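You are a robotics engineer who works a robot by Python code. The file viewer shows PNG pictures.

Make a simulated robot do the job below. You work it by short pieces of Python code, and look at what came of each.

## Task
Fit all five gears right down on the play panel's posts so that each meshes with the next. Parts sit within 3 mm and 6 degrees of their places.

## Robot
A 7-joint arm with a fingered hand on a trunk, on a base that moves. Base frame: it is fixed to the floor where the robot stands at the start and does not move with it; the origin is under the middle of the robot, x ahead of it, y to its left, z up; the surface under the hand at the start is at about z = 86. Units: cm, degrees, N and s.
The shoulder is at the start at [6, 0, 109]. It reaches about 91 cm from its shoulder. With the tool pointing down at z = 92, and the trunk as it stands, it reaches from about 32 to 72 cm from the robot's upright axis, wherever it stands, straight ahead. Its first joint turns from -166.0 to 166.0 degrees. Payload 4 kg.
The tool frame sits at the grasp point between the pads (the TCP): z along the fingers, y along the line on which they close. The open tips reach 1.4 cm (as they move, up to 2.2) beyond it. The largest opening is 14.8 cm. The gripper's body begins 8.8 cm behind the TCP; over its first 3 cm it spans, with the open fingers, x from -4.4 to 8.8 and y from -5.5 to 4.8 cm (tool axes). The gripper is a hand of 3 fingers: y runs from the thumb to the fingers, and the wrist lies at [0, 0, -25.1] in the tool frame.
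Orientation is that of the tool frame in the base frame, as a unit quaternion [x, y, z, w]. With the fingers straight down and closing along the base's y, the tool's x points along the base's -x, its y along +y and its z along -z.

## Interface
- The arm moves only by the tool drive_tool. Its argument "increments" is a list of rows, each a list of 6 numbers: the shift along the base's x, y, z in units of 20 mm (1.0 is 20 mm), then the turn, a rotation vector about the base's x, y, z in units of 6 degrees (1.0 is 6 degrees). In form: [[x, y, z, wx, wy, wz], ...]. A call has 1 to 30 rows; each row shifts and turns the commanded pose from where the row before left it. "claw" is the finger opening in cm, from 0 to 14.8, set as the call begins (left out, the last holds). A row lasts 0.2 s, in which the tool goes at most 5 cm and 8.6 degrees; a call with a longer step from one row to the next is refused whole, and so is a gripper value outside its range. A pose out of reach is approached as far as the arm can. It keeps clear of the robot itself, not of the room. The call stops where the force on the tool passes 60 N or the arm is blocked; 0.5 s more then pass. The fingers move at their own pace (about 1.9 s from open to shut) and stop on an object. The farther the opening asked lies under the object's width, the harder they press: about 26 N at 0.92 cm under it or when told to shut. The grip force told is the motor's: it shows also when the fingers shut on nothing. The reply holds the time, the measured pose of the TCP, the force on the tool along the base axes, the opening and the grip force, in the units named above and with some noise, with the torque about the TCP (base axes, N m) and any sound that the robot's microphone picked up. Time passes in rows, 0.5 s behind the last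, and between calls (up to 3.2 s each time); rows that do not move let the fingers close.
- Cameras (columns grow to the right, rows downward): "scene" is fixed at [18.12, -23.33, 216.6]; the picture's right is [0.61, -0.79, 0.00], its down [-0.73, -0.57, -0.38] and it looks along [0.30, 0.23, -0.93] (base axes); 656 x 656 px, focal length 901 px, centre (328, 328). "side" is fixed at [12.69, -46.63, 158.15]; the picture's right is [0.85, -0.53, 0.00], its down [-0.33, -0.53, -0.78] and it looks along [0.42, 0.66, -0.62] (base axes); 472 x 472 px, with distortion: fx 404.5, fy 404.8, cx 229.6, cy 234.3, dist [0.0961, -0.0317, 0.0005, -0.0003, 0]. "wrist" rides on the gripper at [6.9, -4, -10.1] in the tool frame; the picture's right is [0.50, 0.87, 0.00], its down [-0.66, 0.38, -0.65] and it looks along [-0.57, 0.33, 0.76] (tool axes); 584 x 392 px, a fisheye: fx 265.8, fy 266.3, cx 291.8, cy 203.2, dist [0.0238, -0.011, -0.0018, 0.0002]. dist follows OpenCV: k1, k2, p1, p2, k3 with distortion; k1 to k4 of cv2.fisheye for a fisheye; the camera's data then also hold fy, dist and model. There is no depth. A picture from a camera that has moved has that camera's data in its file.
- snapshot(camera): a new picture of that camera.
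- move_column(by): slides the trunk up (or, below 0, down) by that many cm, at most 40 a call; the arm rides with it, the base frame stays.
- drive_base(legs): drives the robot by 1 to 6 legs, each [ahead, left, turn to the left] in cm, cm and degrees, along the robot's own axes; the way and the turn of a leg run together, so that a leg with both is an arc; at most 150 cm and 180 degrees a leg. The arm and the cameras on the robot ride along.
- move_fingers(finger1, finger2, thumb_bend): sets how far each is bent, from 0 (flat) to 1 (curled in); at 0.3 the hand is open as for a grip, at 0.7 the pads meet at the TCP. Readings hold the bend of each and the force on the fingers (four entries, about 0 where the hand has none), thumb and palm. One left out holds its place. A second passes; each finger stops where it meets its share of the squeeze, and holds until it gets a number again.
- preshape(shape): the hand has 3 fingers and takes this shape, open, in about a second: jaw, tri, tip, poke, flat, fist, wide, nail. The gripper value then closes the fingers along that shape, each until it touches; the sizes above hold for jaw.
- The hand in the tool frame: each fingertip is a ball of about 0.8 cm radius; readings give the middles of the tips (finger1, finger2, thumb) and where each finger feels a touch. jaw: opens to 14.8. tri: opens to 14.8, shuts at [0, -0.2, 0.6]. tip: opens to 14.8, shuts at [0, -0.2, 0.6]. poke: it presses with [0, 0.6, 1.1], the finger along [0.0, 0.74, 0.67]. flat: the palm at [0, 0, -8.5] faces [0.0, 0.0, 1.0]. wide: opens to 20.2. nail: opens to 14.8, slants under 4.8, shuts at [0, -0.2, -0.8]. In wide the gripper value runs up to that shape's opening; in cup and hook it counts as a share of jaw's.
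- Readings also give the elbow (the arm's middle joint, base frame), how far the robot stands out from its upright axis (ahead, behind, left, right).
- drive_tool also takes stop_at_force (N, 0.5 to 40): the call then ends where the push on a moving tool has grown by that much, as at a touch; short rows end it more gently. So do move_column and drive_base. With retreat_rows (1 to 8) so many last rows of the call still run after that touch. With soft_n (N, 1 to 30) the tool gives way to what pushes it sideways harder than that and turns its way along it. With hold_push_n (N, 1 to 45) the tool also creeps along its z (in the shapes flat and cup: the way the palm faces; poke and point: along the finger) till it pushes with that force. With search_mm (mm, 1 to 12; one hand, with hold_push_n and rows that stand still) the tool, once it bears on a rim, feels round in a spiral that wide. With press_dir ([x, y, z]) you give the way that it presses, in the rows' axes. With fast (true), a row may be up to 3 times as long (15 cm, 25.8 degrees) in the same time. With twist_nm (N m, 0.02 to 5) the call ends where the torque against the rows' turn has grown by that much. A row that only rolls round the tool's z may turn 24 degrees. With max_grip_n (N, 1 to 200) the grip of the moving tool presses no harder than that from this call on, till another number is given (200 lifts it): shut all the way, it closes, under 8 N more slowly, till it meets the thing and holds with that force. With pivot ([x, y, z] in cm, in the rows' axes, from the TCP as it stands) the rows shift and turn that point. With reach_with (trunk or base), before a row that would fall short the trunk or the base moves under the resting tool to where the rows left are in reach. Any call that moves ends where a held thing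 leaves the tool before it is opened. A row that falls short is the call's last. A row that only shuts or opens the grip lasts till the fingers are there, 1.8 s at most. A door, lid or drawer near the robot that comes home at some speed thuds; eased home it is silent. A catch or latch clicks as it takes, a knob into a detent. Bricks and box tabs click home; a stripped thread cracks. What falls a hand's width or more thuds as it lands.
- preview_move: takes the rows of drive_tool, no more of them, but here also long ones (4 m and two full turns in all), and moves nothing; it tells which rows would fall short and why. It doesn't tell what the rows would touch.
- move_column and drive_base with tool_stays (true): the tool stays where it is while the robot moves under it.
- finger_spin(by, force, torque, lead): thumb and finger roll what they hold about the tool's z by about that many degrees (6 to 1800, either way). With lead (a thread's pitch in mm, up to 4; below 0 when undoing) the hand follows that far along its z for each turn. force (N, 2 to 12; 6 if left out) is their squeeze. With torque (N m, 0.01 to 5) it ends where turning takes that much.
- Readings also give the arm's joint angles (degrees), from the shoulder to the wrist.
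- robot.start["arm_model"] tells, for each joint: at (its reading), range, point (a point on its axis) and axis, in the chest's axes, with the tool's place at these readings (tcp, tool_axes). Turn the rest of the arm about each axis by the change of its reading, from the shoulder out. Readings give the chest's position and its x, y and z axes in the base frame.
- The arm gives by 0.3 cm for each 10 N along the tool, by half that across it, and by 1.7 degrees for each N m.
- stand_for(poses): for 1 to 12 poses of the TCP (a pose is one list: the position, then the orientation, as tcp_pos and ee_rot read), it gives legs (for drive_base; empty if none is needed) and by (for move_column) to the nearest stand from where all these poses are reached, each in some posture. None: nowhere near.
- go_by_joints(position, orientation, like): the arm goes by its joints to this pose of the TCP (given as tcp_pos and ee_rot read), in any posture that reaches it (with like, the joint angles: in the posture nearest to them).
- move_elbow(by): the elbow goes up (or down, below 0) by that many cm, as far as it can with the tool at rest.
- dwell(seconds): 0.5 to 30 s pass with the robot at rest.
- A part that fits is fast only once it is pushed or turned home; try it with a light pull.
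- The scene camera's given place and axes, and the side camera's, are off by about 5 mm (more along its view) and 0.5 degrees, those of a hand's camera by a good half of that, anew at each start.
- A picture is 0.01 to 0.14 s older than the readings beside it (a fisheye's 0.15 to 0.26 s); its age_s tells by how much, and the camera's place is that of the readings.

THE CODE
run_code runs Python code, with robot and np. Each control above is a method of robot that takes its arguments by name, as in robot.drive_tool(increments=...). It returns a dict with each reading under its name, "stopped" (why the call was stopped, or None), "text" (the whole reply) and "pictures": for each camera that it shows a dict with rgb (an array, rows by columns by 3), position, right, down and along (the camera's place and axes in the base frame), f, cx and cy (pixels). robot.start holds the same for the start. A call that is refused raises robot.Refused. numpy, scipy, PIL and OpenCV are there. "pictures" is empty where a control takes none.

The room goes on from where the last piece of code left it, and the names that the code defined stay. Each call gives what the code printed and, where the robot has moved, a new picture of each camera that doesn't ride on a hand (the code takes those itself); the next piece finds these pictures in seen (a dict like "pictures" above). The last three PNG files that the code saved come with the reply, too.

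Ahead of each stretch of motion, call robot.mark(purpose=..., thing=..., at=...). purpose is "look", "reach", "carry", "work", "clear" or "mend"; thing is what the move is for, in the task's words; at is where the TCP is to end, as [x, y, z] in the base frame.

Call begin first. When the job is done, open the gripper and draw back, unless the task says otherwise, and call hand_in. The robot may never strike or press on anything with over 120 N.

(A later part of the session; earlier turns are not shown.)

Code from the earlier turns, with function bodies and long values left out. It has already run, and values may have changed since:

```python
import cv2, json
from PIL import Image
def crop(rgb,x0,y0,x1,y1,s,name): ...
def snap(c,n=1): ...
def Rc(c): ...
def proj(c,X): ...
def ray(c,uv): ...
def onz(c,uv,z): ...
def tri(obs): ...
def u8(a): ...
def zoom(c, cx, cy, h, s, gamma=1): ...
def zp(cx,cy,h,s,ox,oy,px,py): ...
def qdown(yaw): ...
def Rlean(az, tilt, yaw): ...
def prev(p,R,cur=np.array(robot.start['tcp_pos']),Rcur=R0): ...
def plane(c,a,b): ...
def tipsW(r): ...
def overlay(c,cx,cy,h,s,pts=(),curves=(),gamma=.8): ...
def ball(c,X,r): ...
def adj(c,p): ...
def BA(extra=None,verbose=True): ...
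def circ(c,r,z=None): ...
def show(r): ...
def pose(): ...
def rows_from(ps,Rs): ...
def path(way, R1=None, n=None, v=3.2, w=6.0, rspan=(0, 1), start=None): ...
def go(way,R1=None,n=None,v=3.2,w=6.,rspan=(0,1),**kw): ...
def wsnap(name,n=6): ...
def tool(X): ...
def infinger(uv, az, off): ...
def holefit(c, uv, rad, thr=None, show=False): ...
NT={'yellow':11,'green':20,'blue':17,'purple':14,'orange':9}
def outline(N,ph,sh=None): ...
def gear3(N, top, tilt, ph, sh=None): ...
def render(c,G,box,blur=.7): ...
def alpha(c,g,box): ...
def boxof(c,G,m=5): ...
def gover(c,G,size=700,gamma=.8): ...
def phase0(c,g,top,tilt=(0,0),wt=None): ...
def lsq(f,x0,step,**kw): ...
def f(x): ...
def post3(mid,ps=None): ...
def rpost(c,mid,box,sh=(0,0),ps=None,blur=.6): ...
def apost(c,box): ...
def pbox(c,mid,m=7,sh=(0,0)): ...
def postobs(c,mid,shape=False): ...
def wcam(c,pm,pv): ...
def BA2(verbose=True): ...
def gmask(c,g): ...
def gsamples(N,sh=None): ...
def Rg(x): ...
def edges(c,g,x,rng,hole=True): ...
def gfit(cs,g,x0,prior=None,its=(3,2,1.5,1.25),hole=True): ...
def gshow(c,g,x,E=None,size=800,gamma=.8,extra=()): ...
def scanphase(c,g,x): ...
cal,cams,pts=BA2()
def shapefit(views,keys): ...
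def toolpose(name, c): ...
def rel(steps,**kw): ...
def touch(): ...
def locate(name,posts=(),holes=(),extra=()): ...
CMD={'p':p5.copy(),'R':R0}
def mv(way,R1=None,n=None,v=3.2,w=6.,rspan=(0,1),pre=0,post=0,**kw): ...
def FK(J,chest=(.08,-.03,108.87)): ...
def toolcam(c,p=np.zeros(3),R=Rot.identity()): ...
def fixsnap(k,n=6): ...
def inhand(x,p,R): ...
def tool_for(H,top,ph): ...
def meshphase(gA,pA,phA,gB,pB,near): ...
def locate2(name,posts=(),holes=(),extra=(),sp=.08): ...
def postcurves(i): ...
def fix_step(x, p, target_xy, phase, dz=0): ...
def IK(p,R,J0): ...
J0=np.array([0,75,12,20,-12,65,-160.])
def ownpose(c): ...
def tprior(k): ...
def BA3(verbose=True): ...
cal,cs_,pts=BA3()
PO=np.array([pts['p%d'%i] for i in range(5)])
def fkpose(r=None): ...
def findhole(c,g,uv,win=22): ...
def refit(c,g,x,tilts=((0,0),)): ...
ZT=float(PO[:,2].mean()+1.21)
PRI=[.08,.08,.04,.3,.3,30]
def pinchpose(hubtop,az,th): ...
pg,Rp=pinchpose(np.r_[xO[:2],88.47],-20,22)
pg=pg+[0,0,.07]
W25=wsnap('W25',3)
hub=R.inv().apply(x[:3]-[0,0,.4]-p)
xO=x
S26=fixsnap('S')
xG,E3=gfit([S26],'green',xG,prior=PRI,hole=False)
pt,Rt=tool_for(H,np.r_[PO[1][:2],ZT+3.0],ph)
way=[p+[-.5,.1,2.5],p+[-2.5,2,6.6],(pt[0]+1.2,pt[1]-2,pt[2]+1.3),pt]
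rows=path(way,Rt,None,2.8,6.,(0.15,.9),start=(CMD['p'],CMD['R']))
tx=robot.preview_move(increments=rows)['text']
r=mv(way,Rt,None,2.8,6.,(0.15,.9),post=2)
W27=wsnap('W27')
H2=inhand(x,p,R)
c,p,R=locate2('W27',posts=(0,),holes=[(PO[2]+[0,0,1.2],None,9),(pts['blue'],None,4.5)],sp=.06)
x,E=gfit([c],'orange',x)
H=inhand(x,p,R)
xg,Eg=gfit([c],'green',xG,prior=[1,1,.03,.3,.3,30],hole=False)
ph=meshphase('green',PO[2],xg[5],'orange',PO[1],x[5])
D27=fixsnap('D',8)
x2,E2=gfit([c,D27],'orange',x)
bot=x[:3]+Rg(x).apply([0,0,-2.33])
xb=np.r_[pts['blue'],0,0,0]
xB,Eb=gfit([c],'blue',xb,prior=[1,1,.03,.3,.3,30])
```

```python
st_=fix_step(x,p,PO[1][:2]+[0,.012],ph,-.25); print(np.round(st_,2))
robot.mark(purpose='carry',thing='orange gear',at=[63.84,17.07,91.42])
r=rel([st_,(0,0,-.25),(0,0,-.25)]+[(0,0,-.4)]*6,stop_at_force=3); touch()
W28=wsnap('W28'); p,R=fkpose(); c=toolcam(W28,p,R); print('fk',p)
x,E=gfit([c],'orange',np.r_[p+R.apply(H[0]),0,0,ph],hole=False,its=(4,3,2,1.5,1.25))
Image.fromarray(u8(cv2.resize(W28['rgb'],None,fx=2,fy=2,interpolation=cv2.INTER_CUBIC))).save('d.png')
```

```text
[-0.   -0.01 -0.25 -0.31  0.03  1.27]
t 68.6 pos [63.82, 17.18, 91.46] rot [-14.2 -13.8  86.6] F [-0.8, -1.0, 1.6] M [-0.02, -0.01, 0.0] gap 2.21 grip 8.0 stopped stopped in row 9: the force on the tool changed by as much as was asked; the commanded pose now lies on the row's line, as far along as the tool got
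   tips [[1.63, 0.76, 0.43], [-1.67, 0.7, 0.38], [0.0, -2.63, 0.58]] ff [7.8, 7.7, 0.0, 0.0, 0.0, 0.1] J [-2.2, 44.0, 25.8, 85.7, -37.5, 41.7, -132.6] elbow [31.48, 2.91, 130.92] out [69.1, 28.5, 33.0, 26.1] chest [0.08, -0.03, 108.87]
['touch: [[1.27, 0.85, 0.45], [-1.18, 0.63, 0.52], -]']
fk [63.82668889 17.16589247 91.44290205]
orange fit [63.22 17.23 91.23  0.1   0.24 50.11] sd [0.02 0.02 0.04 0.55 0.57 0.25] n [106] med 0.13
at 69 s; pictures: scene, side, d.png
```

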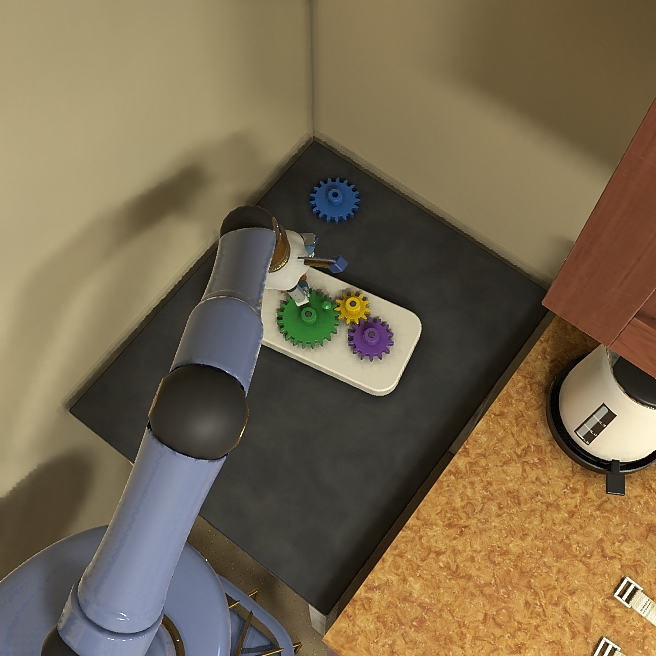

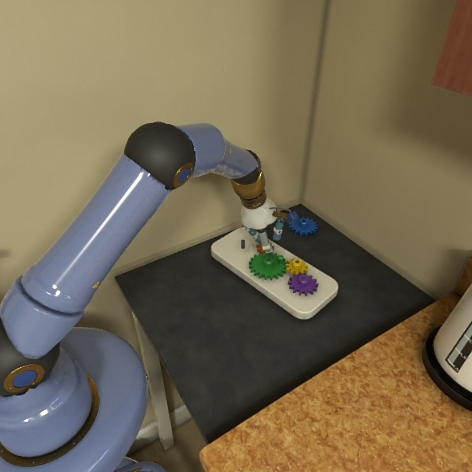

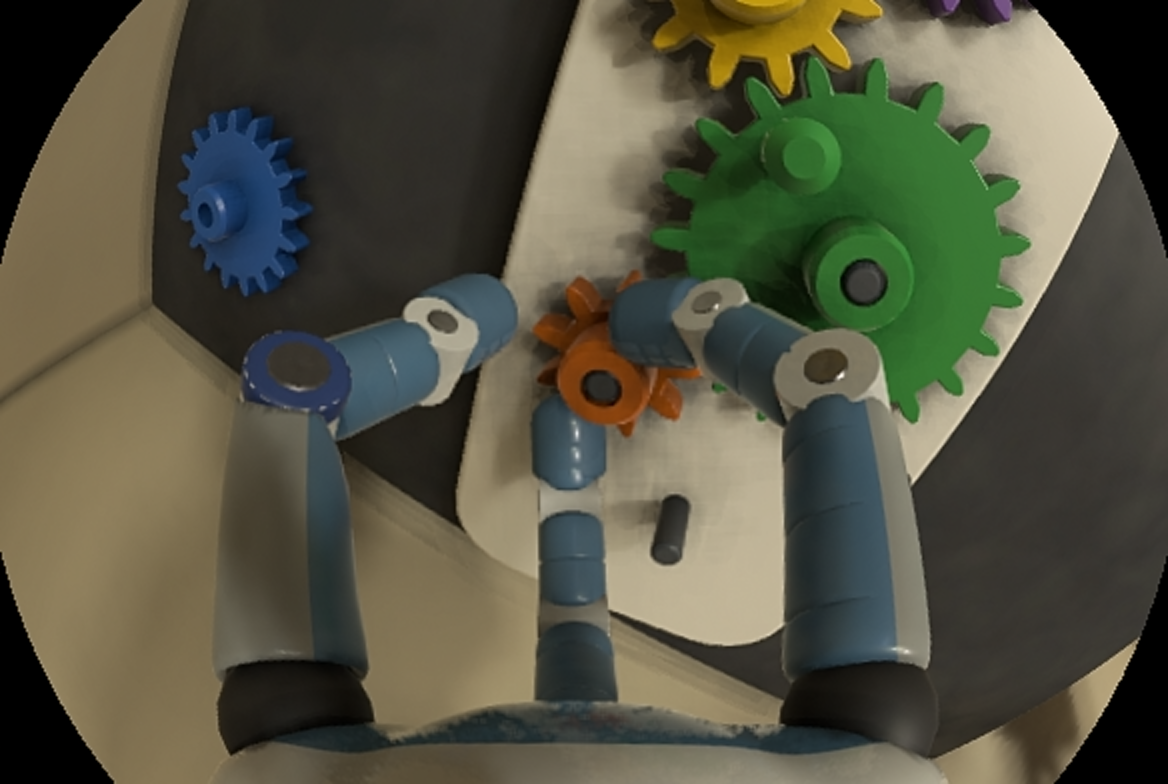

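```python
robot.mark(purpose='clear',thing='orange gear',at=[63.83,17.17,94.4])
CMD['p'],CMD['R']=p.copy(),R; p0=p.copy()
r=rel([(0,0,.1),(0,0,.35),(0,0,.55),(0,0,.9),(0,0,1.1)],claw=4.6); touch(); CMD['p']=p0+[0,0,3.0]
W29=wsnap('W29',3); p,R=fkpose(); c=toolcam(W29,p,R)
Image.fromarray(u8(cv2.resize(W29['rgb'],None,fx=2,fy=2,interpolation=cv2.INTER_CUBIC))).save('d.png')
assert max(r['finger forces'])<.5 and r['fingertips'][0][0]-r['fingertips'][1][0]>4.6
pg,Rp=pinchpose(np.r_[xB[:2],88.46],1,31.5); pg=pg+[0,0,.08]; hov=pg+[-1.2,0,2.8]; print(pg,IK(pg,Rp,J0),IK(hov,Rp,J0))
way=[(65.5,17.6,95.2),(75,20.6,94.6),hov]
rows=path(way+[pg],Rp,None,3.0,7.,(0.03,.8),start=(CMD['p'],CMD['R'])); tx=robot.preview_move(increments=rows)['text']; print(tx); assert 'every row' in tx
robot.mark(purpose='reach',thing='blue gear',at=[float(v) for v in pg])
r=mv(way,Rp,None,2.8,7.,(0.03,.92),post=2,claw=3.5)
W30=wsnap('W30'); p,R=fkpose(); c=toolcam(W30,p,R); print('fk',p,hov,(R*Rp.inv()).as_rotvec(degrees=True))
x,E=gfit([c],'blue',xB,its=(4,3,2,1.5,1.25))
Image.fromarray(gshow(c,'blue',x,E[0],700)).save('e.png')
```

```text
t 70.1 pos [63.83, 17.12, 94.3] rot [-14.2 -13.8  86.6] F [-0.3, -0.5, 0.0] M [-0.02, -0.01, 0.0] gap 4.57 grip 0.2 stopped None
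   tips [[2.71, 1.5, 0.55], [-2.64, 1.46, 0.52], [-0.02, -3.19, 0.52]] ff [0.1, 0.1, 0.0, 0.0, 0.1, 0.0] J [-1.2, 41.7, 27.5, 84.5, -35.8, 45.1, -134.6] elbow [30.74, 2.21, 131.93] out [69.4, 28.5, 33.0, 26.1] chest [0.11, -0.02, 108.87]
[]
[80.88090279 21.76875643 89.12344759] (array([ -17.,   73.,    6.,   33.,  -21.,   46., -153.]), np.float64(0.0)) (array([ -17.,   66.,    6.,   41.,  -21.,   44., -151.]), np.float64(0.0))
every row is in reach
fingertips at the last pose, as now bent (base frame): [[79.9, 19.0, 87.8], [79.8, 24.3, 87.7], [83.9, 21.8, 90.2]]
t 72.5 pos [79.69, 21.77, 91.79] rot [-24.6 -24.8  88.6] F [0.1, -0.3, 0.3] M [0.02, 0.01, 0.0] gap 3.31 grip 0.0 stopped None
   tips [[2.23, 1.34, 0.52], [-2.22, 1.31, 0.56], [-0.05, -2.49, 0.61]] ff [0.0, 0.0, 0.0, 0.0, 0.1, 0.0] J [-11.4, 68.0, 24.7, 40.6, -42.5, 47.7, -144.0] elbow [37.62, 8.18, 118.38] out [83.5, 28.5, 33.0, 26.1] chest [0.09, -0.03, 108.87]
   reading - account [ 0.01  0.   -0.13]
fk [79.7113388  21.7289517  91.81923752] [79.68090279 21.76875643 91.92344759] [-0.25092049  0.03815753  0.05938286]
blue fit [80.29 21.71 88.46  0.25 -0.36  8.98] sd [0.01 0.01 0.02 0.21 0.18 0.07] n [329] med 0.13
at 73 s; pictures: scene, side, d.png, e.png
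```

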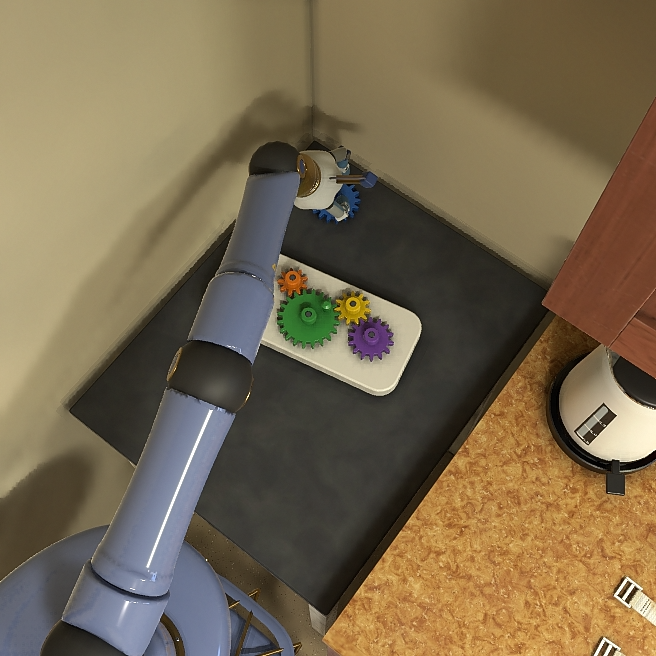

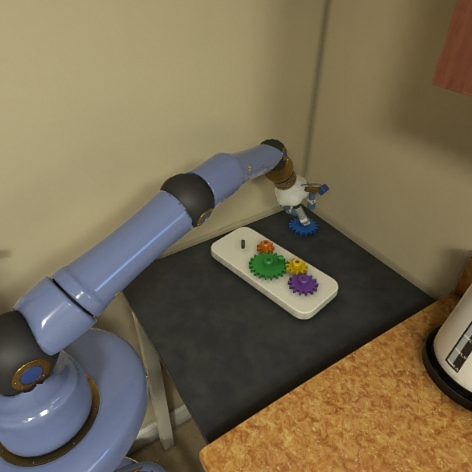

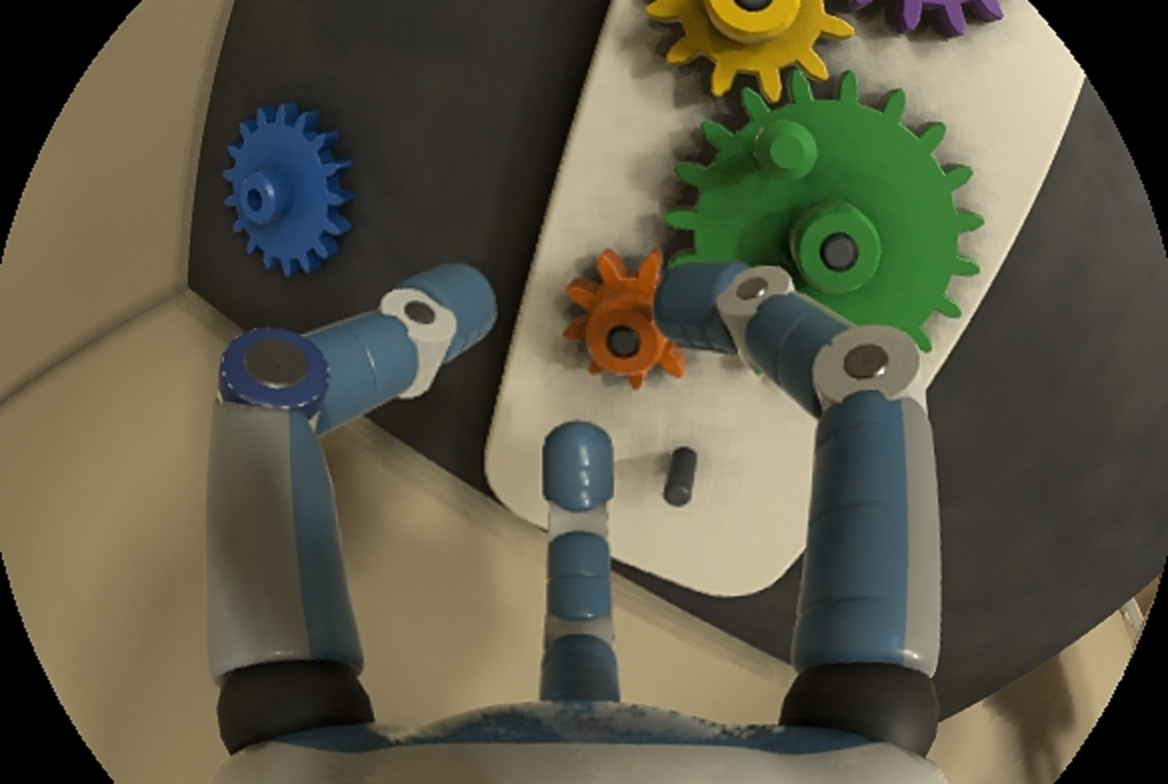

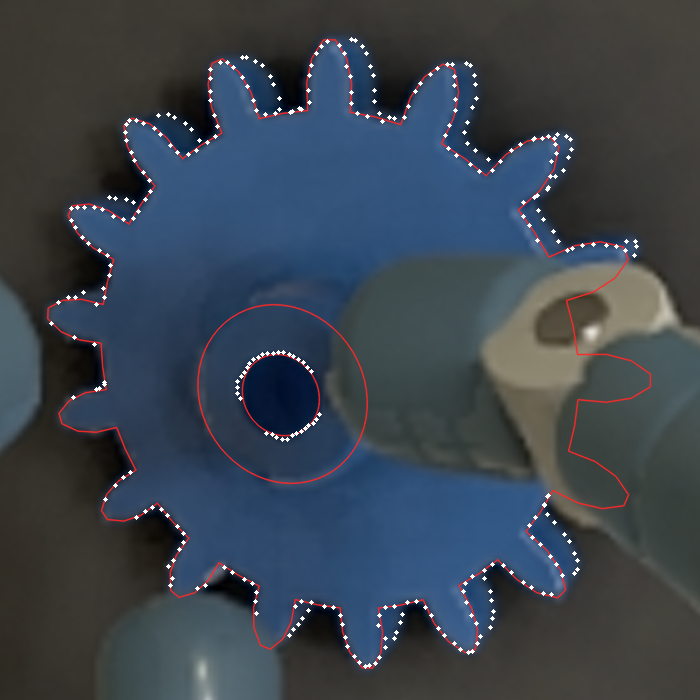

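```python
CMD['p'],CMD['R']=p.copy(),R; xB=x
pg,Rp=pinchpose(np.r_[xB[:2],88.46],1,31.5); pg=pg+[0,0,.03]; print(pg)
robot.mark(purpose='reach',thing='blue gear',at=[float(v) for v in pg])
r=mv([pg+[-.25,0,1.2],pg],Rp,n=5,stop_at_force=3); touch(); print('fk',fkpose()[0])
W31=wsnap('W31',3); p,R=fkpose(); c=toolcam(W31,p,R); x,E=gfit([c],'blue',xB,its=(4,3,2,1.5,1.25))
hub=R.inv().apply(x[:3]-[0,0,.35]-p); print('hub axis in tool',hub)
if abs(hub[0])<.2 and abs(hub[1]-1.02)<.2 and abs(hub[2]-.5)<.2:
    r=show(robot.move_fingers(finger1=.8,finger2=.8)); touch()
    W32=wsnap('W32'); p,R=fkpose(); c=toolcam(W32,p,R); x,E=refit(c,'blue',x,((0,0),(-4,0),(4,0),(0,-4))); print('hub axis in tool',R.inv().apply(x[:3]-[0,0,.35]-p))
Image.fromarray(gshow(c,'blue',x,E[0],800)).save('e.png')
```

```text
[80.9013442  21.7229751  89.07344759]
t 74.1 pos [80.74, 21.75, 89.1] rot [-24.6 -24.8  88.6] F [0.1, -0.2, 1.1] M [0.0, -0.02, -0.01] gap 3.34 grip 0.0 stopped None
   tips [[2.23, 1.34, 0.52], [-2.26, 1.18, 0.61], [-0.05, -2.49, 0.61]] ff [0.2, 0.3, 0.0, 0.1, 0.0, 0.0] J [-12.5, 73.9, 24.9, 33.0, -42.2, 48.5, -146.5] elbow [38.27, 8.68, 115.56] out [84.6, 28.5, 33.0, 26.1] chest [0.09, -0.03, 108.87]
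   reading - account [-0.16  0.03  0.03]
[]
fk [80.79217679 21.68829297 89.12698579]
blue fit [ 8.031e+01  2.172e+01  8.815e+01 -1.100e-01 -7.000e-02  8.980e+00] sd [0.01 0.01 0.01 0.18 0.15 0.07] n [311] med 0.13
hub axis in tool [-0.0468225   1.10207562  0.8829512 ]
at 74 s; pictures: scene, side, e.png
```

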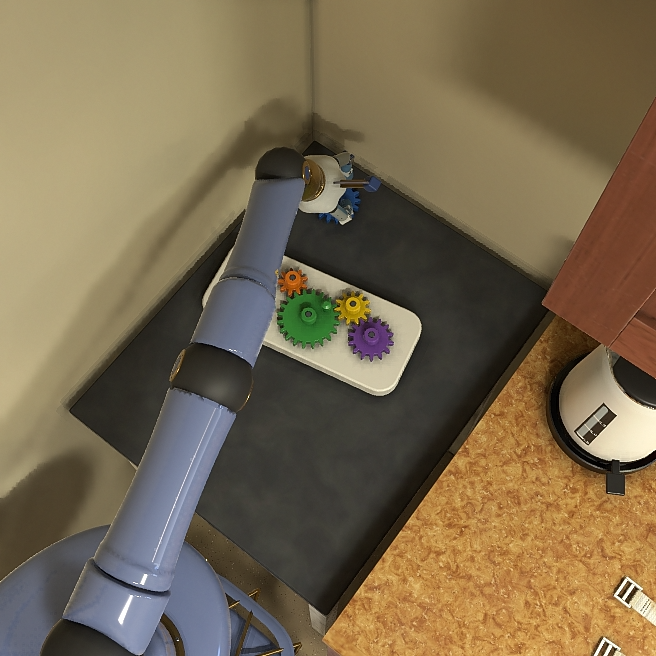

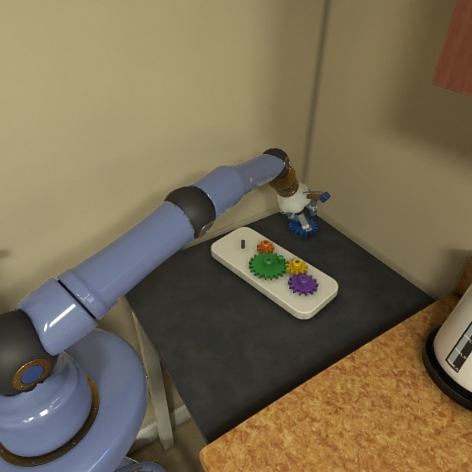

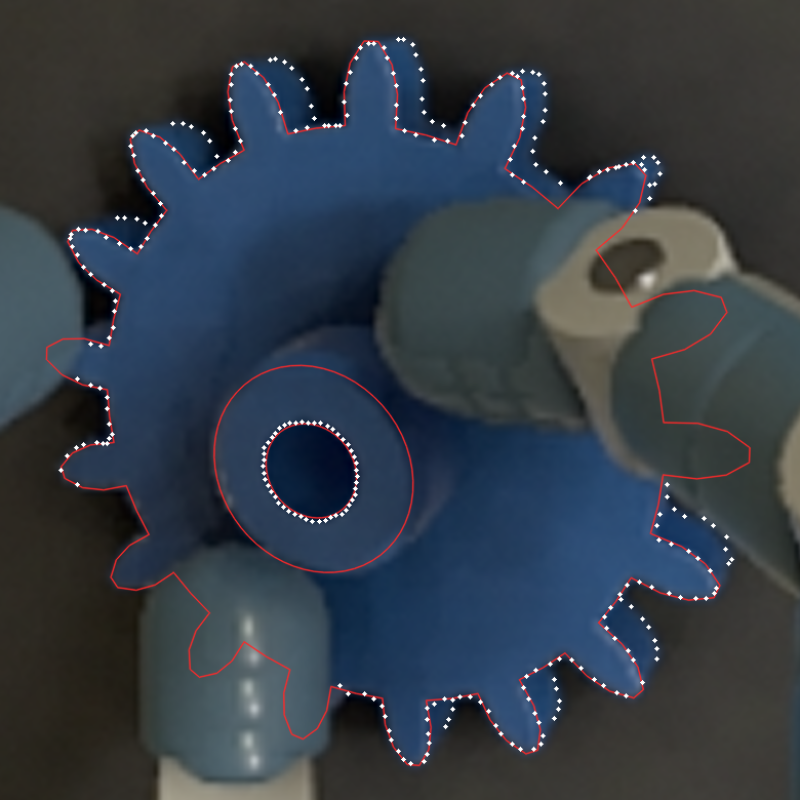

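```python
r=show(robot.move_fingers(finger1=.8,finger2=.8)); touch()
W32=wsnap('W32'); p,R=fkpose(); c=toolcam(W32,p,R); x0=xB.copy(); x0[:3]+=[.2,0,.3]
x,E=refit(c,'blue',x0,((0,0),(-4,0),(4,0),(0,-4))); print('hub axis in tool',R.inv().apply(x[:3]-[0,0,.35]-p))
S32=fixsnap('S'); xO,E3=gfit([S32],'orange',np.r_[PO[1][:2],ZT,0,0,50],prior=PRI,hole=False)
c29=toolcam(W29,*fkpose(W29['read'])); xO2,E4=gfit([c29],'orange',np.r_[PO[1][:2],ZT,0,0,50],prior=[1,1,1,.3,.3,30],hole=False,its=(4,3,2,1.5,1.25))
Image.fromarray(np.hstack([gshow(c,'blue',x,E[0],600),gshow(S32,'orange',xO,E3[0],600),gshow(c29,'orange',xO2,E4[0],600)])).save('e.png')
```

```text
t 75.2 pos [80.75, 21.75, 89.06] rot [-24.6 -24.8  88.6] F [-0.3, -0.2, 0.3] M [0.02, -0.01, 0.03] gap 1.91 grip 6.6 stopped None
   tips [[1.5, 0.53, 0.32], [-1.9, 0.9, 0.45], [-0.05, -2.49, 0.61]] ff [6.5, 6.5, 0.1, 0.0, 0.0, 0.0] J [-12.5, 73.9, 24.9, 33.1, -42.2, 48.4, -146.4] elbow [38.27, 8.68, 115.56] out [84.6, 28.5, 33.0, 26.1] chest [0.1, -0.03, 108.87]
['mean force: [-0.19, 0.0, 0.23]', 'touch: [[1.0, 0.4, 0.31], [-1.23, 0.96, 0.45], -]']
blue fit [80.47 21.89 88.75 -4.14 -1.53 12.85] sd [0.01 0.01 0.01 0.2  0.15 0.08] n [268] med 0.13
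blue fit [80.47 21.89 88.75 -4.13 -1.52 12.85] sd [0.01 0.01 0.01 0.2  0.15 0.08] n [269] med 0.13
blue fit [80.47 21.89 88.75 -4.13 -1.55 12.83] sd [0.01 0.01 0.01 0.2  0.15 0.08] n [270] med 0.12
blue fit [80.47 21.89 88.75 -4.13 -1.53 12.86] sd [0.01 0.01 0.01 0.2  0.15 0.08] n [268] med 0.13
hub axis in tool [-0.1883012   0.61624207  0.41343024]
orange fit [6.323e+01 1.711e+01 9.124e+01 3.000e-02 2.000e-02 4.443e+01] sd [0.02 0.02 0.04 0.29 0.29 0.32] n [168] med 0.14
orange fit [ 6.325e+01  1.722e+01  9.128e+01  2.000e-02 -1.000e-02  4.443e+01] sd [0.01 0.02 0.05 0.27 0.27 0.17] n [137] med 0.17
at 75 s; pictures: scene, side, e.png
```

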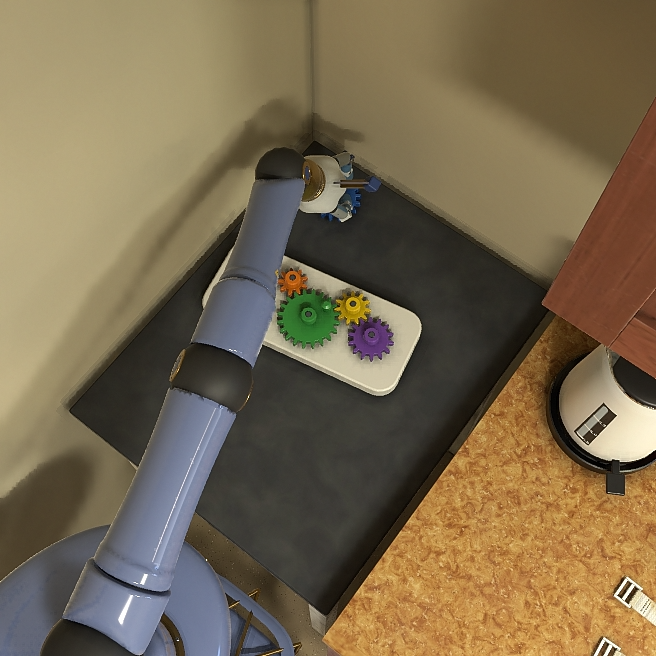

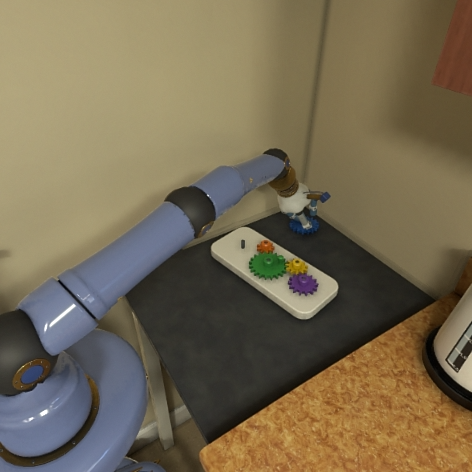

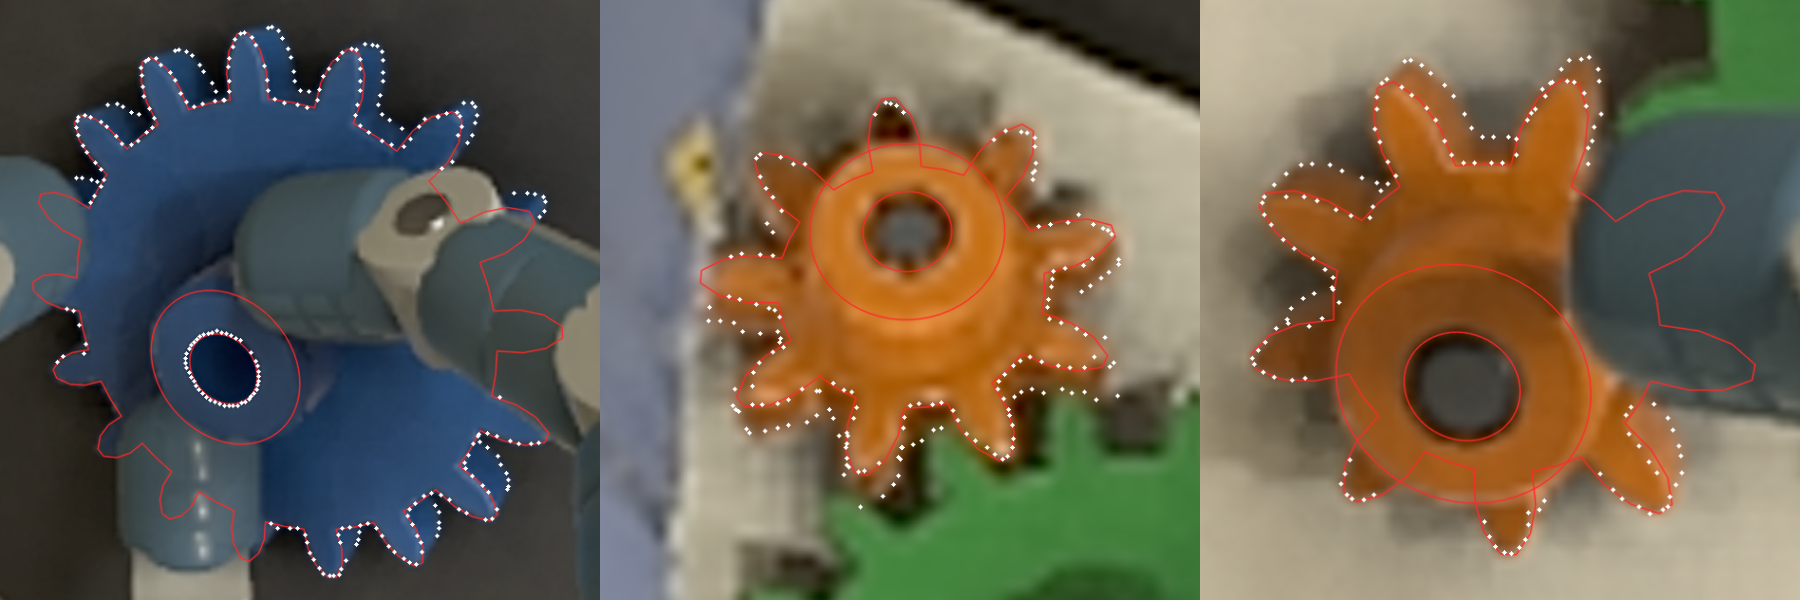

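```python
H=inhand(x,p,R); xB=x
ph=meshphase('orange',PO[1],xO[5],'blue',PO[0],x[5])
pt,Rt=tool_for(H,np.r_[PO[0][:2],ZT+3.1],ph); print('phase',x[5],ph,pt,IK(pt,Rt,np.array(r['joint angles'])))
CMD['p'],CMD['R']=p.copy(),R
way=[p+[-.6,0,2.5],p+[-2.8,0,6.8],(pt[0]+2.5,pt[1],pt[2]+1.3),pt]
rows=path(way,Rt,None,2.6,6.,(0.15,.9),start=(CMD['p'],CMD['R'])); tx=robot.preview_move(increments=rows)['text']; print(len(rows),tx)
assert 'every row' in tx
robot.mark(purpose='carry',thing='blue gear',at=[float(pt[0]),float(pt[1]),91.6])
r=mv(way,Rt,None,2.6,6.,(0.15,.9),post=2); touch()
W33=wsnap('W33'); p,R=fkpose(); c=toolcam(W33,p,R); print('fk',p,(R*Rt.inv()).as_rotvec(degrees=True))
x,E=refit(c,'blue',np.r_[p+R.apply(H[0]),0,0,ph]); H2=inhand(x,p,R); print('in tool',H[0],H2[0],(H2[1]*H[1].inv()).as_rotvec(degrees=True))
Image.fromarray(overlay(c,292,196,292,2,[PO+[0,0,1.2]])[192:192+784]).save('d.png')
```

```text
phase 12.830261227988444 19.896564045401057 [59.07692105 20.84994328 94.64512204] (array([  -9.,   29.,   18.,  107.,  -42.,   19., -127.]), np.float64(0.0))
13 every row is in reach
fingertips at the last pose, as now bent (base frame): [[59.0, 19.4, 94.0], [58.3, 22.7, 93.9], [61.5, 21.2, 95.4]]
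t 78.3 pos [59.02, 20.91, 94.67] rot [-18.9 -28.2  94.5] F [-0.2, 0.8, -0.1] M [-0.01, 0.01, -0.02] gap 1.97 grip 6.4 stopped None
   tips [[1.62, 0.44, 0.23], [-1.81, 0.87, 0.48], [-0.05, -2.49, 0.61]] ff [6.6, 6.5, 0.0, 0.0, 0.0, 0.0] J [-6.5, 30.0, 21.2, 107.1, -46.5, 19.8, -123.9] elbow [24.98, 3.46, 136.51] out [63.3, 28.5, 33.0, 26.1] chest [0.1, -0.03, 108.87]
   reading - account [-0.06  0.06  0.02]
['mean force: [-0.22, -0.56, -0.05]', 'touch: [[0.9, 0.62, 0.29], [-1.29, 0.94, 0.43], -]']
fk [59.07951052 20.85552517 94.64951198] [-0.08812882 -0.01492034 -0.03212232]
blue fit [58.73 20.99 94.34  0.79 -0.42 20.38] sd [0.01 0.02 0.02 0.24 0.19 0.12] n [157] med 0.12
in tool [-0.18687448  0.4337145   0.11479727] [-0.1603495   0.44709131  0.1150029 ] [ 0.48610727 -0.97959663 -0.0737409 ]
at 78 s; pictures: scene, side, d.png
```

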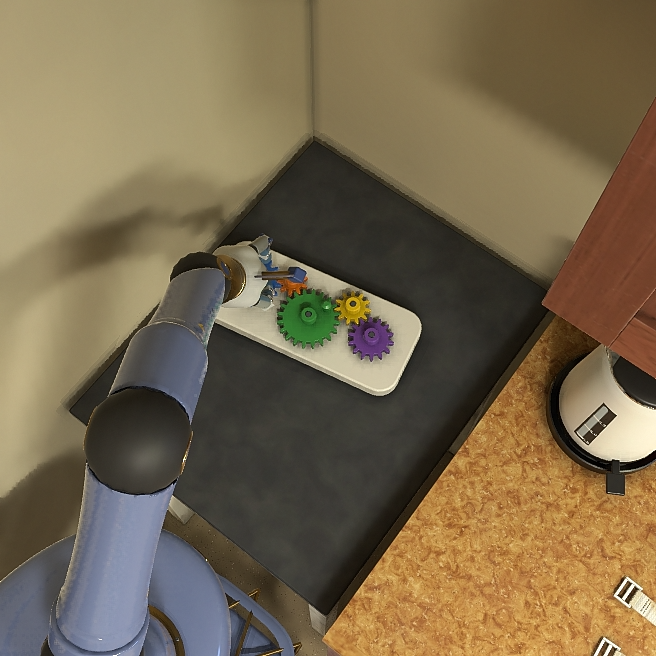

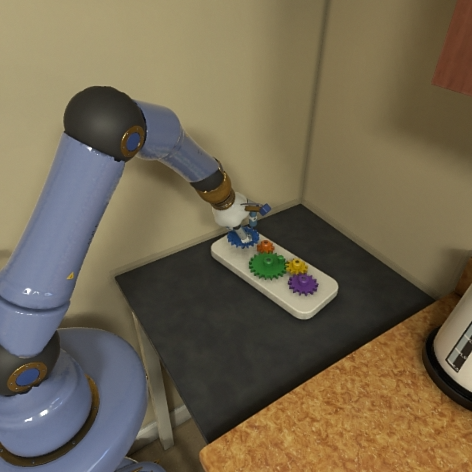

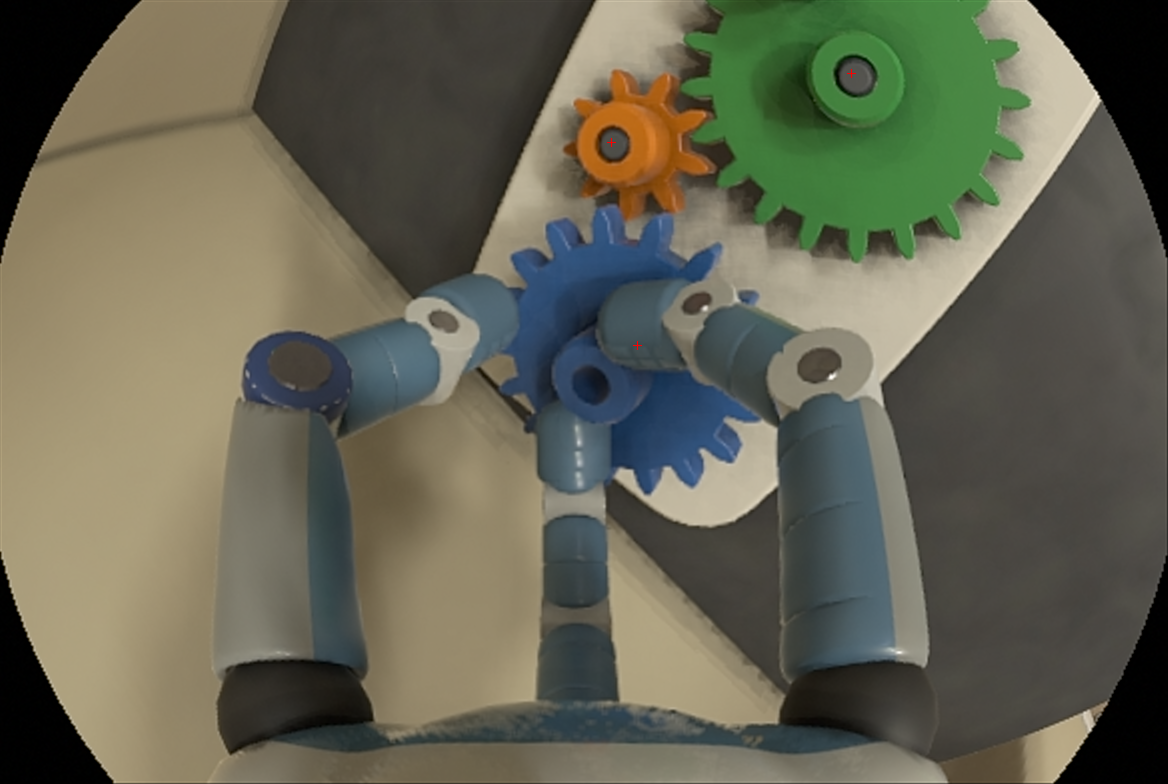

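```python
c,p,R=locate2('W33',holes=[(PO[2]+[0,0,1.2],None,10),(PO[1]+[0,0,1.2],None,8.5)],sp=.06)
x,E=gfit([c],'blue',x); H=inhand(x,p,R)
xo,Eo=gfit([c],'orange',xO,prior=[1,1,.03,.3,.3,30],hole=False); xg,Eg=gfit([c],'green',xG,prior=[1,1,.03,.3,.3,30],hole=False); print(PO[1],PO[2])
ph=meshphase('orange',PO[1],xo[5],'blue',PO[0],x[5])
D33=fixsnap('D',8); x2,E2=gfit([D33],'blue',x,prior=[1,1,.03,.3,.3,30]); x3,E3=gfit([c,D33],'blue',x)
bot=x[:3]+Rg(x).apply([0,0,-2.33]); print('bore bottom',bot,'need',PO[0][:2]-bot[:2],'phase',x[5],ph)
u1,u2=proj(c,[PO[1]+[0,0,1.2],PO[2]+[0,0,1.2]])
Image.fromarray(np.hstack([gshow(c,'blue',x,E[0],600),overlay(c,*u1,15,20,[],[circ(PO[1],.38,ZT-.02),circ(PO[1],.48,ZT-.1)],.6),overlay(c,*u2,15,20,[],[circ(PO[2],.38,ZT-.02),circ(PO[2],.48,ZT-.1)],.6)])).save('e.png')
```

```text
W33 shift [ 0.09  0.   -0.04  0.   -0.    0.03] res [-0.9 -0.2  0.6 -0.2] tool [59.17 20.86 94.61]
blue fit [58.82 20.99 94.3   0.78 -0.4  20.42] sd [0.01 0.02 0.02 0.24 0.19 0.12] n [157] med 0.12
orange fit [6.324e+01 1.715e+01 9.121e+01 7.000e-02 9.000e-02 4.465e+01] sd [0.01 0.01 0.02 0.26 0.26 0.13] n [179] med 0.18
green fit [59.86 11.45 91.17 -0.25 -0.2   9.89] sd [0.01 0.01 0.01 0.22 0.22 0.04] n [283] med 0.25
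[63.21356556 17.13763385 90.03402855] [59.87614077 11.46768501 90.03599451]
blue fit [58.72 21.13 94.3   0.93 -0.4  22.93] sd [0.05 0.05 0.03 0.29 0.29 0.86] n [119] med 0.15
blue fit [58.82 21.   94.3   0.84 -0.45 20.42] sd [0.01 0.01 0.02 0.24 0.19 0.12] n [155, 128] med 0.13
bore bottom [58.83825308 21.0254221  91.96961982] need [-0.10578668 -0.01410902] phase 20.424952796006803 19.782172953380496
at 78 s; pictures: e.png
```

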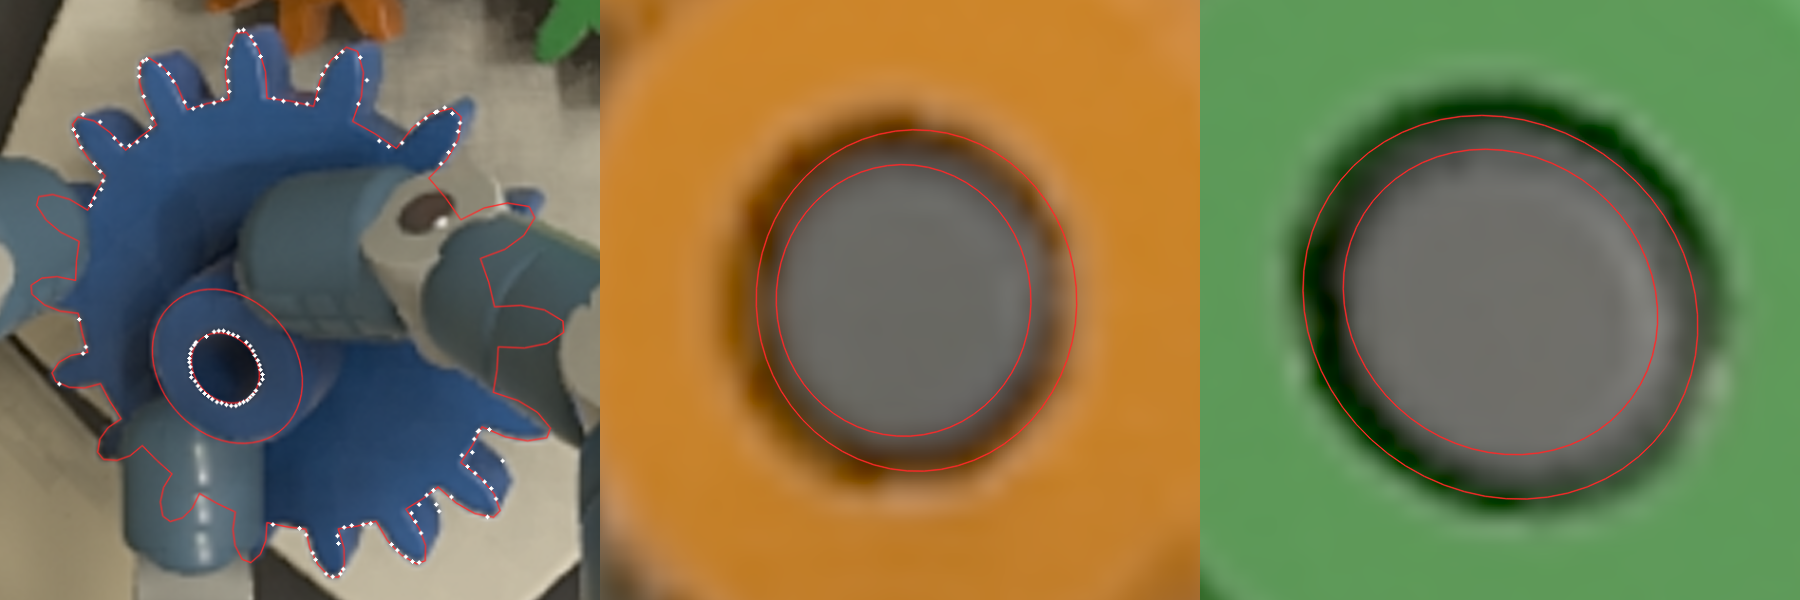

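```python
st_=fix_step(x,p,PO[0][:2]+[.01,0],ph,-.3); print(np.round(st_,2))
robot.mark(purpose='carry',thing='blue gear',at=[59.07,20.87,91.55])
r=rel([st_,(0,0,-.3),(0,0,-.25)]+[(0,0,-.42)]*6,stop_at_force=3); touch()
W34=wsnap('W34'); p,R=fkpose(); c=toolcam(W34,p,R); print('fk',p)
x,E=gfit([c],'blue',np.r_[p+R.apply(H[0]),0,0,ph],hole=False,its=(4,3,2,1.5,1.25))
Image.fromarray(u8(cv2.resize(W34['rgb'],None,fx=2,fy=2,interpolation=cv2.INTER_CUBIC))).save('d.png')
```

```text
[-0.08  0.02 -0.3  -0.78  0.4  -0.64]
t 81.1 pos [58.99, 20.91, 91.4] rot [-19.1 -27.7  94.1] F [0.4, -0.4, 0.9] M [0.0, 0.04, 0.02] gap 1.9 grip 7.1 stopped stopped in row 9: the force on the tool changed by as much as was asked; the commanded pose now lies on the row's line, as far along as the tool got
   tips [[1.62, 0.44, 0.23], [-1.84, 0.85, 0.39], [-0.05, -2.49, 0.61]] ff [7.4, 6.9, 0.1, 0.0, 0.0, 0.0] J [-11.4, 33.1, 15.5, 107.5, -50.9, 16.3, -117.9] elbow [26.46, 4.89, 135.44] out [63.2, 28.5, 32.9, 26.1] chest [0.08, -0.03, 108.87]
['touch: [[0.95, 0.52, 0.29], [-1.3, 0.81, 0.39], -]']
fk [59.04546796 20.91814625 91.42293761]
blue fit [58.7  21.04 91.19  0.16 -0.32 20.  ] sd [0.01 0.02 0.03 0.38 0.26 0.15] n [115] med 0.09
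at 81 s; pictures: scene, side, d.png
```

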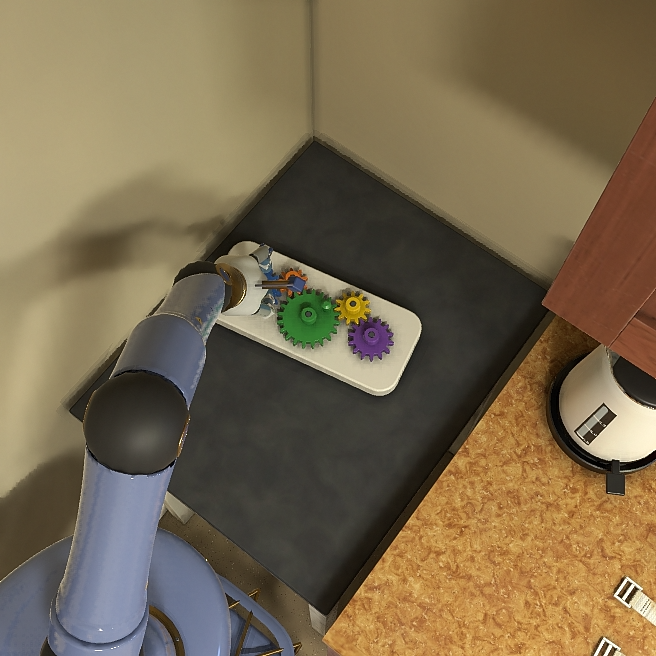

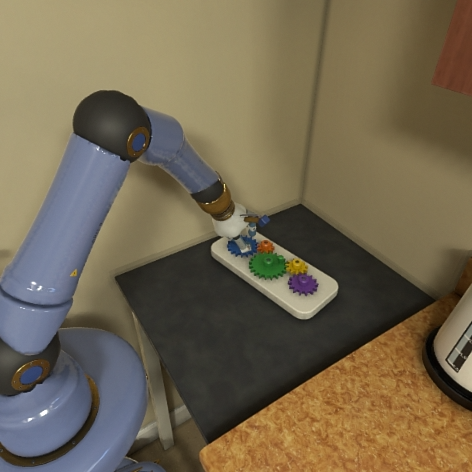

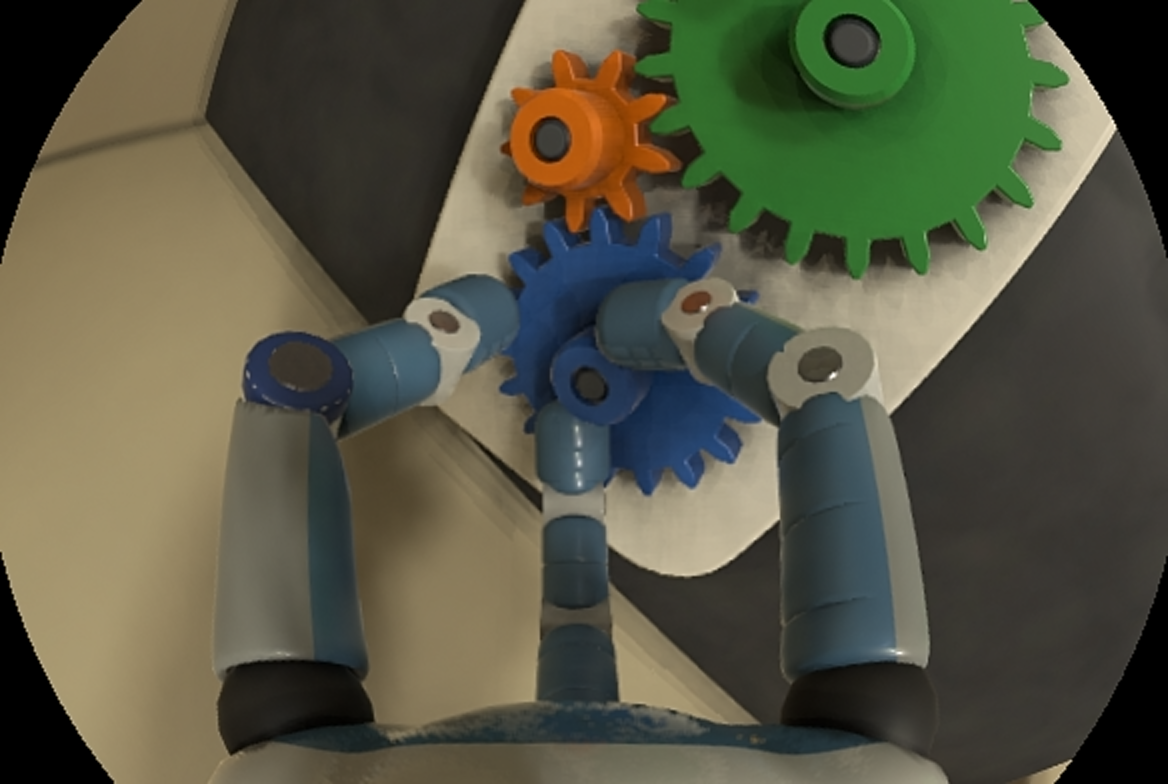

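```python
robot.mark(purpose='clear',thing='blue gear',at=[46,21,108])
CMD['p'],CMD['R']=p.copy(),R; p0=p.copy()
r=rel([(0,0,.15),(0,0,.45),(0,0,.6),(0,0,.9),(0,0,1.3)],claw=4.6); touch(); CMD['p']=p0+[0,0,3.4]
assert max(r['finger forces'])<.5 and r['fingertips'][0][0]-r['fingertips'][1][0]>4.6
Re=Rlean(5,15,95); way=[(58,21,99),(46,21,108)]
rows=path(way,Re,None,3.0,6.,(0.1,1),start=(CMD['p'],CMD['R'])); tx=robot.preview_move(increments=rows)['text']; print(tx); assert 'every row' in tx
r=mv(way,Re,None,3.0,6.,(0.1,1),post=1,claw=10)
SF=fixsnap('S',8); DF=fixsnap('D',8); WF=wsnap('W35'); c=toolcam(WF,*fkpose())
order=['blue','orange','green','yellow','purple']; X={}
for i,(g,ph0) in enumerate(zip(order,(20,44.5,9.9,3,11.7))):
    x0=np.r_[PO[i][:2],ZT,0,0,ph0]; x0[5]=scanphase(SF,g,x0)
    X[g],E=gfit([SF,DF],g,x0,hole=False); print('    offset from seat',np.round(X[g][:3]-np.r_[PO[i][:2],ZT],2))
for i in range(4):
    a,b=order[i],order[i+1]; print(a,b,'distance',round(float(np.linalg.norm(X[a][:2]-X[b][:2])),2),'pitch sum',.225*(NT[a]+NT[b]),'phase off (deg)',round(X[b][5]-meshphase(a,X[a],X[a][5],b,X[b],X[b][5]),1))
Image.fromarray(np.hstack([zoom(SF,312,308,100,5,.8),zoom(DF,273,265,62,8,.8)[:1000].repeat(1,0) if False else cv2.resize(zoom(DF,273,265,62,8,.8),(1000,1000))])[150:850]).save('e.png')
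Image.fromarray(u8(cv2.resize(WF['rgb'],None,fx=2,fy=2,interpolation=cv2.INTER_CUBIC))).save('d.png')
```

```text
t 82.5 pos [59.08, 21.02, 94.93] rot [-18.9 -27.5  94.2] F [0.6, 0.2, -0.3] M [-0.02, -0.02, -0.03] gap 4.52 grip 0.0 stopped None
   tips [[2.57, 1.53, 0.59], [-2.57, 1.51, 0.62], [0.04, -3.07, 0.56]] ff [0.1, 0.0, 0.0, 0.0, 0.0, 0.0] J [-6.3, 30.1, 22.0, 106.4, -46.1, 21.4, -123.9] elbow [25.67, 3.32, 136.27] out [63.5, 28.5, 33.0, 26.1] chest [0.11, -0.02, 108.87]
[]
every row is in reach
fingertips at the last pose, as now bent (base frame): [[44.9, 18.3, 107.0], [44.5, 23.4, 107.0], [49.1, 21.2, 108.2]]
t 84.9 pos [45.92, 20.97, 108.09] rot [-11.7 -12.4  94.4] F [0.3, -0.3, 0.2] M [0.02, 0.02, -0.01] gap 9.74 grip 0.0 stopped None
   tips [[4.94, 2.91, 0.59], [-5.03, 2.9, 0.67], [0.01, -5.79, 0.64]] ff [0.0, 0.0, 0.0, 0.0, 0.0, 0.1] J [4.9, 9.7, 40.7, 106.1, -17.2, 54.6, -141.8] elbow [14.41, 1.46, 141.73] out [52.6, 28.5, 33.0, 26.1] chest [0.08, -0.03, 108.87]
   reading - account [-0.08 -0.03  0.09]
blue fit [58.65 20.9  91.33  1.39 -1.06  0.58] sd [0.03 0.03 0.05 0.53 0.55 0.2 ] n [188, 146] med 0.15
    offset from seat [-0.08 -0.11  0.09]
orange fit [63.19 17.03 91.42  1.08  0.75  4.82] sd [0.04 0.05 0.08 1.1  0.94 0.37] n [162, 56] med 0.13
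    offset from seat [-0.03 -0.11  0.18]
green fit [ 5.989e+01  1.144e+01  9.122e+01 -1.700e-01  4.000e-02  9.940e+00] sd [0.01 0.01 0.03 0.27 0.26 0.1 ] n [489, 325] med 0.15
    offset from seat [ 0.02 -0.03 -0.02]
yellow fit [65.38  7.06 91.22  0.6   0.26  3.23] sd [0.03 0.03 0.05 0.69 0.66 0.24] n [258, 141] med 0.14
    offset from seat [ 0.01 -0.   -0.02]
purple fit [62.84  1.73 91.38  2.92 -2.43 12.22] sd [0.03 0.03 0.05 0.67 0.65 0.19] n [278, 145] med 0.17
    offset from seat [-0.16 -0.17  0.13]
blue orange distance 5.96 pitch sum 5.8500000000000005 phase off (deg) 2.9
orange green distance 6.49 pitch sum 6.525 phase off (deg) -2.1
green yellow distance 7.01 pitch sum 6.9750000000000005 phase off (deg) -0.9
yellow purple distance 5.9 pitch sum 5.625 phase off (deg) 2.3
at 85 s; pictures: scene, side, e.png, d.png
```

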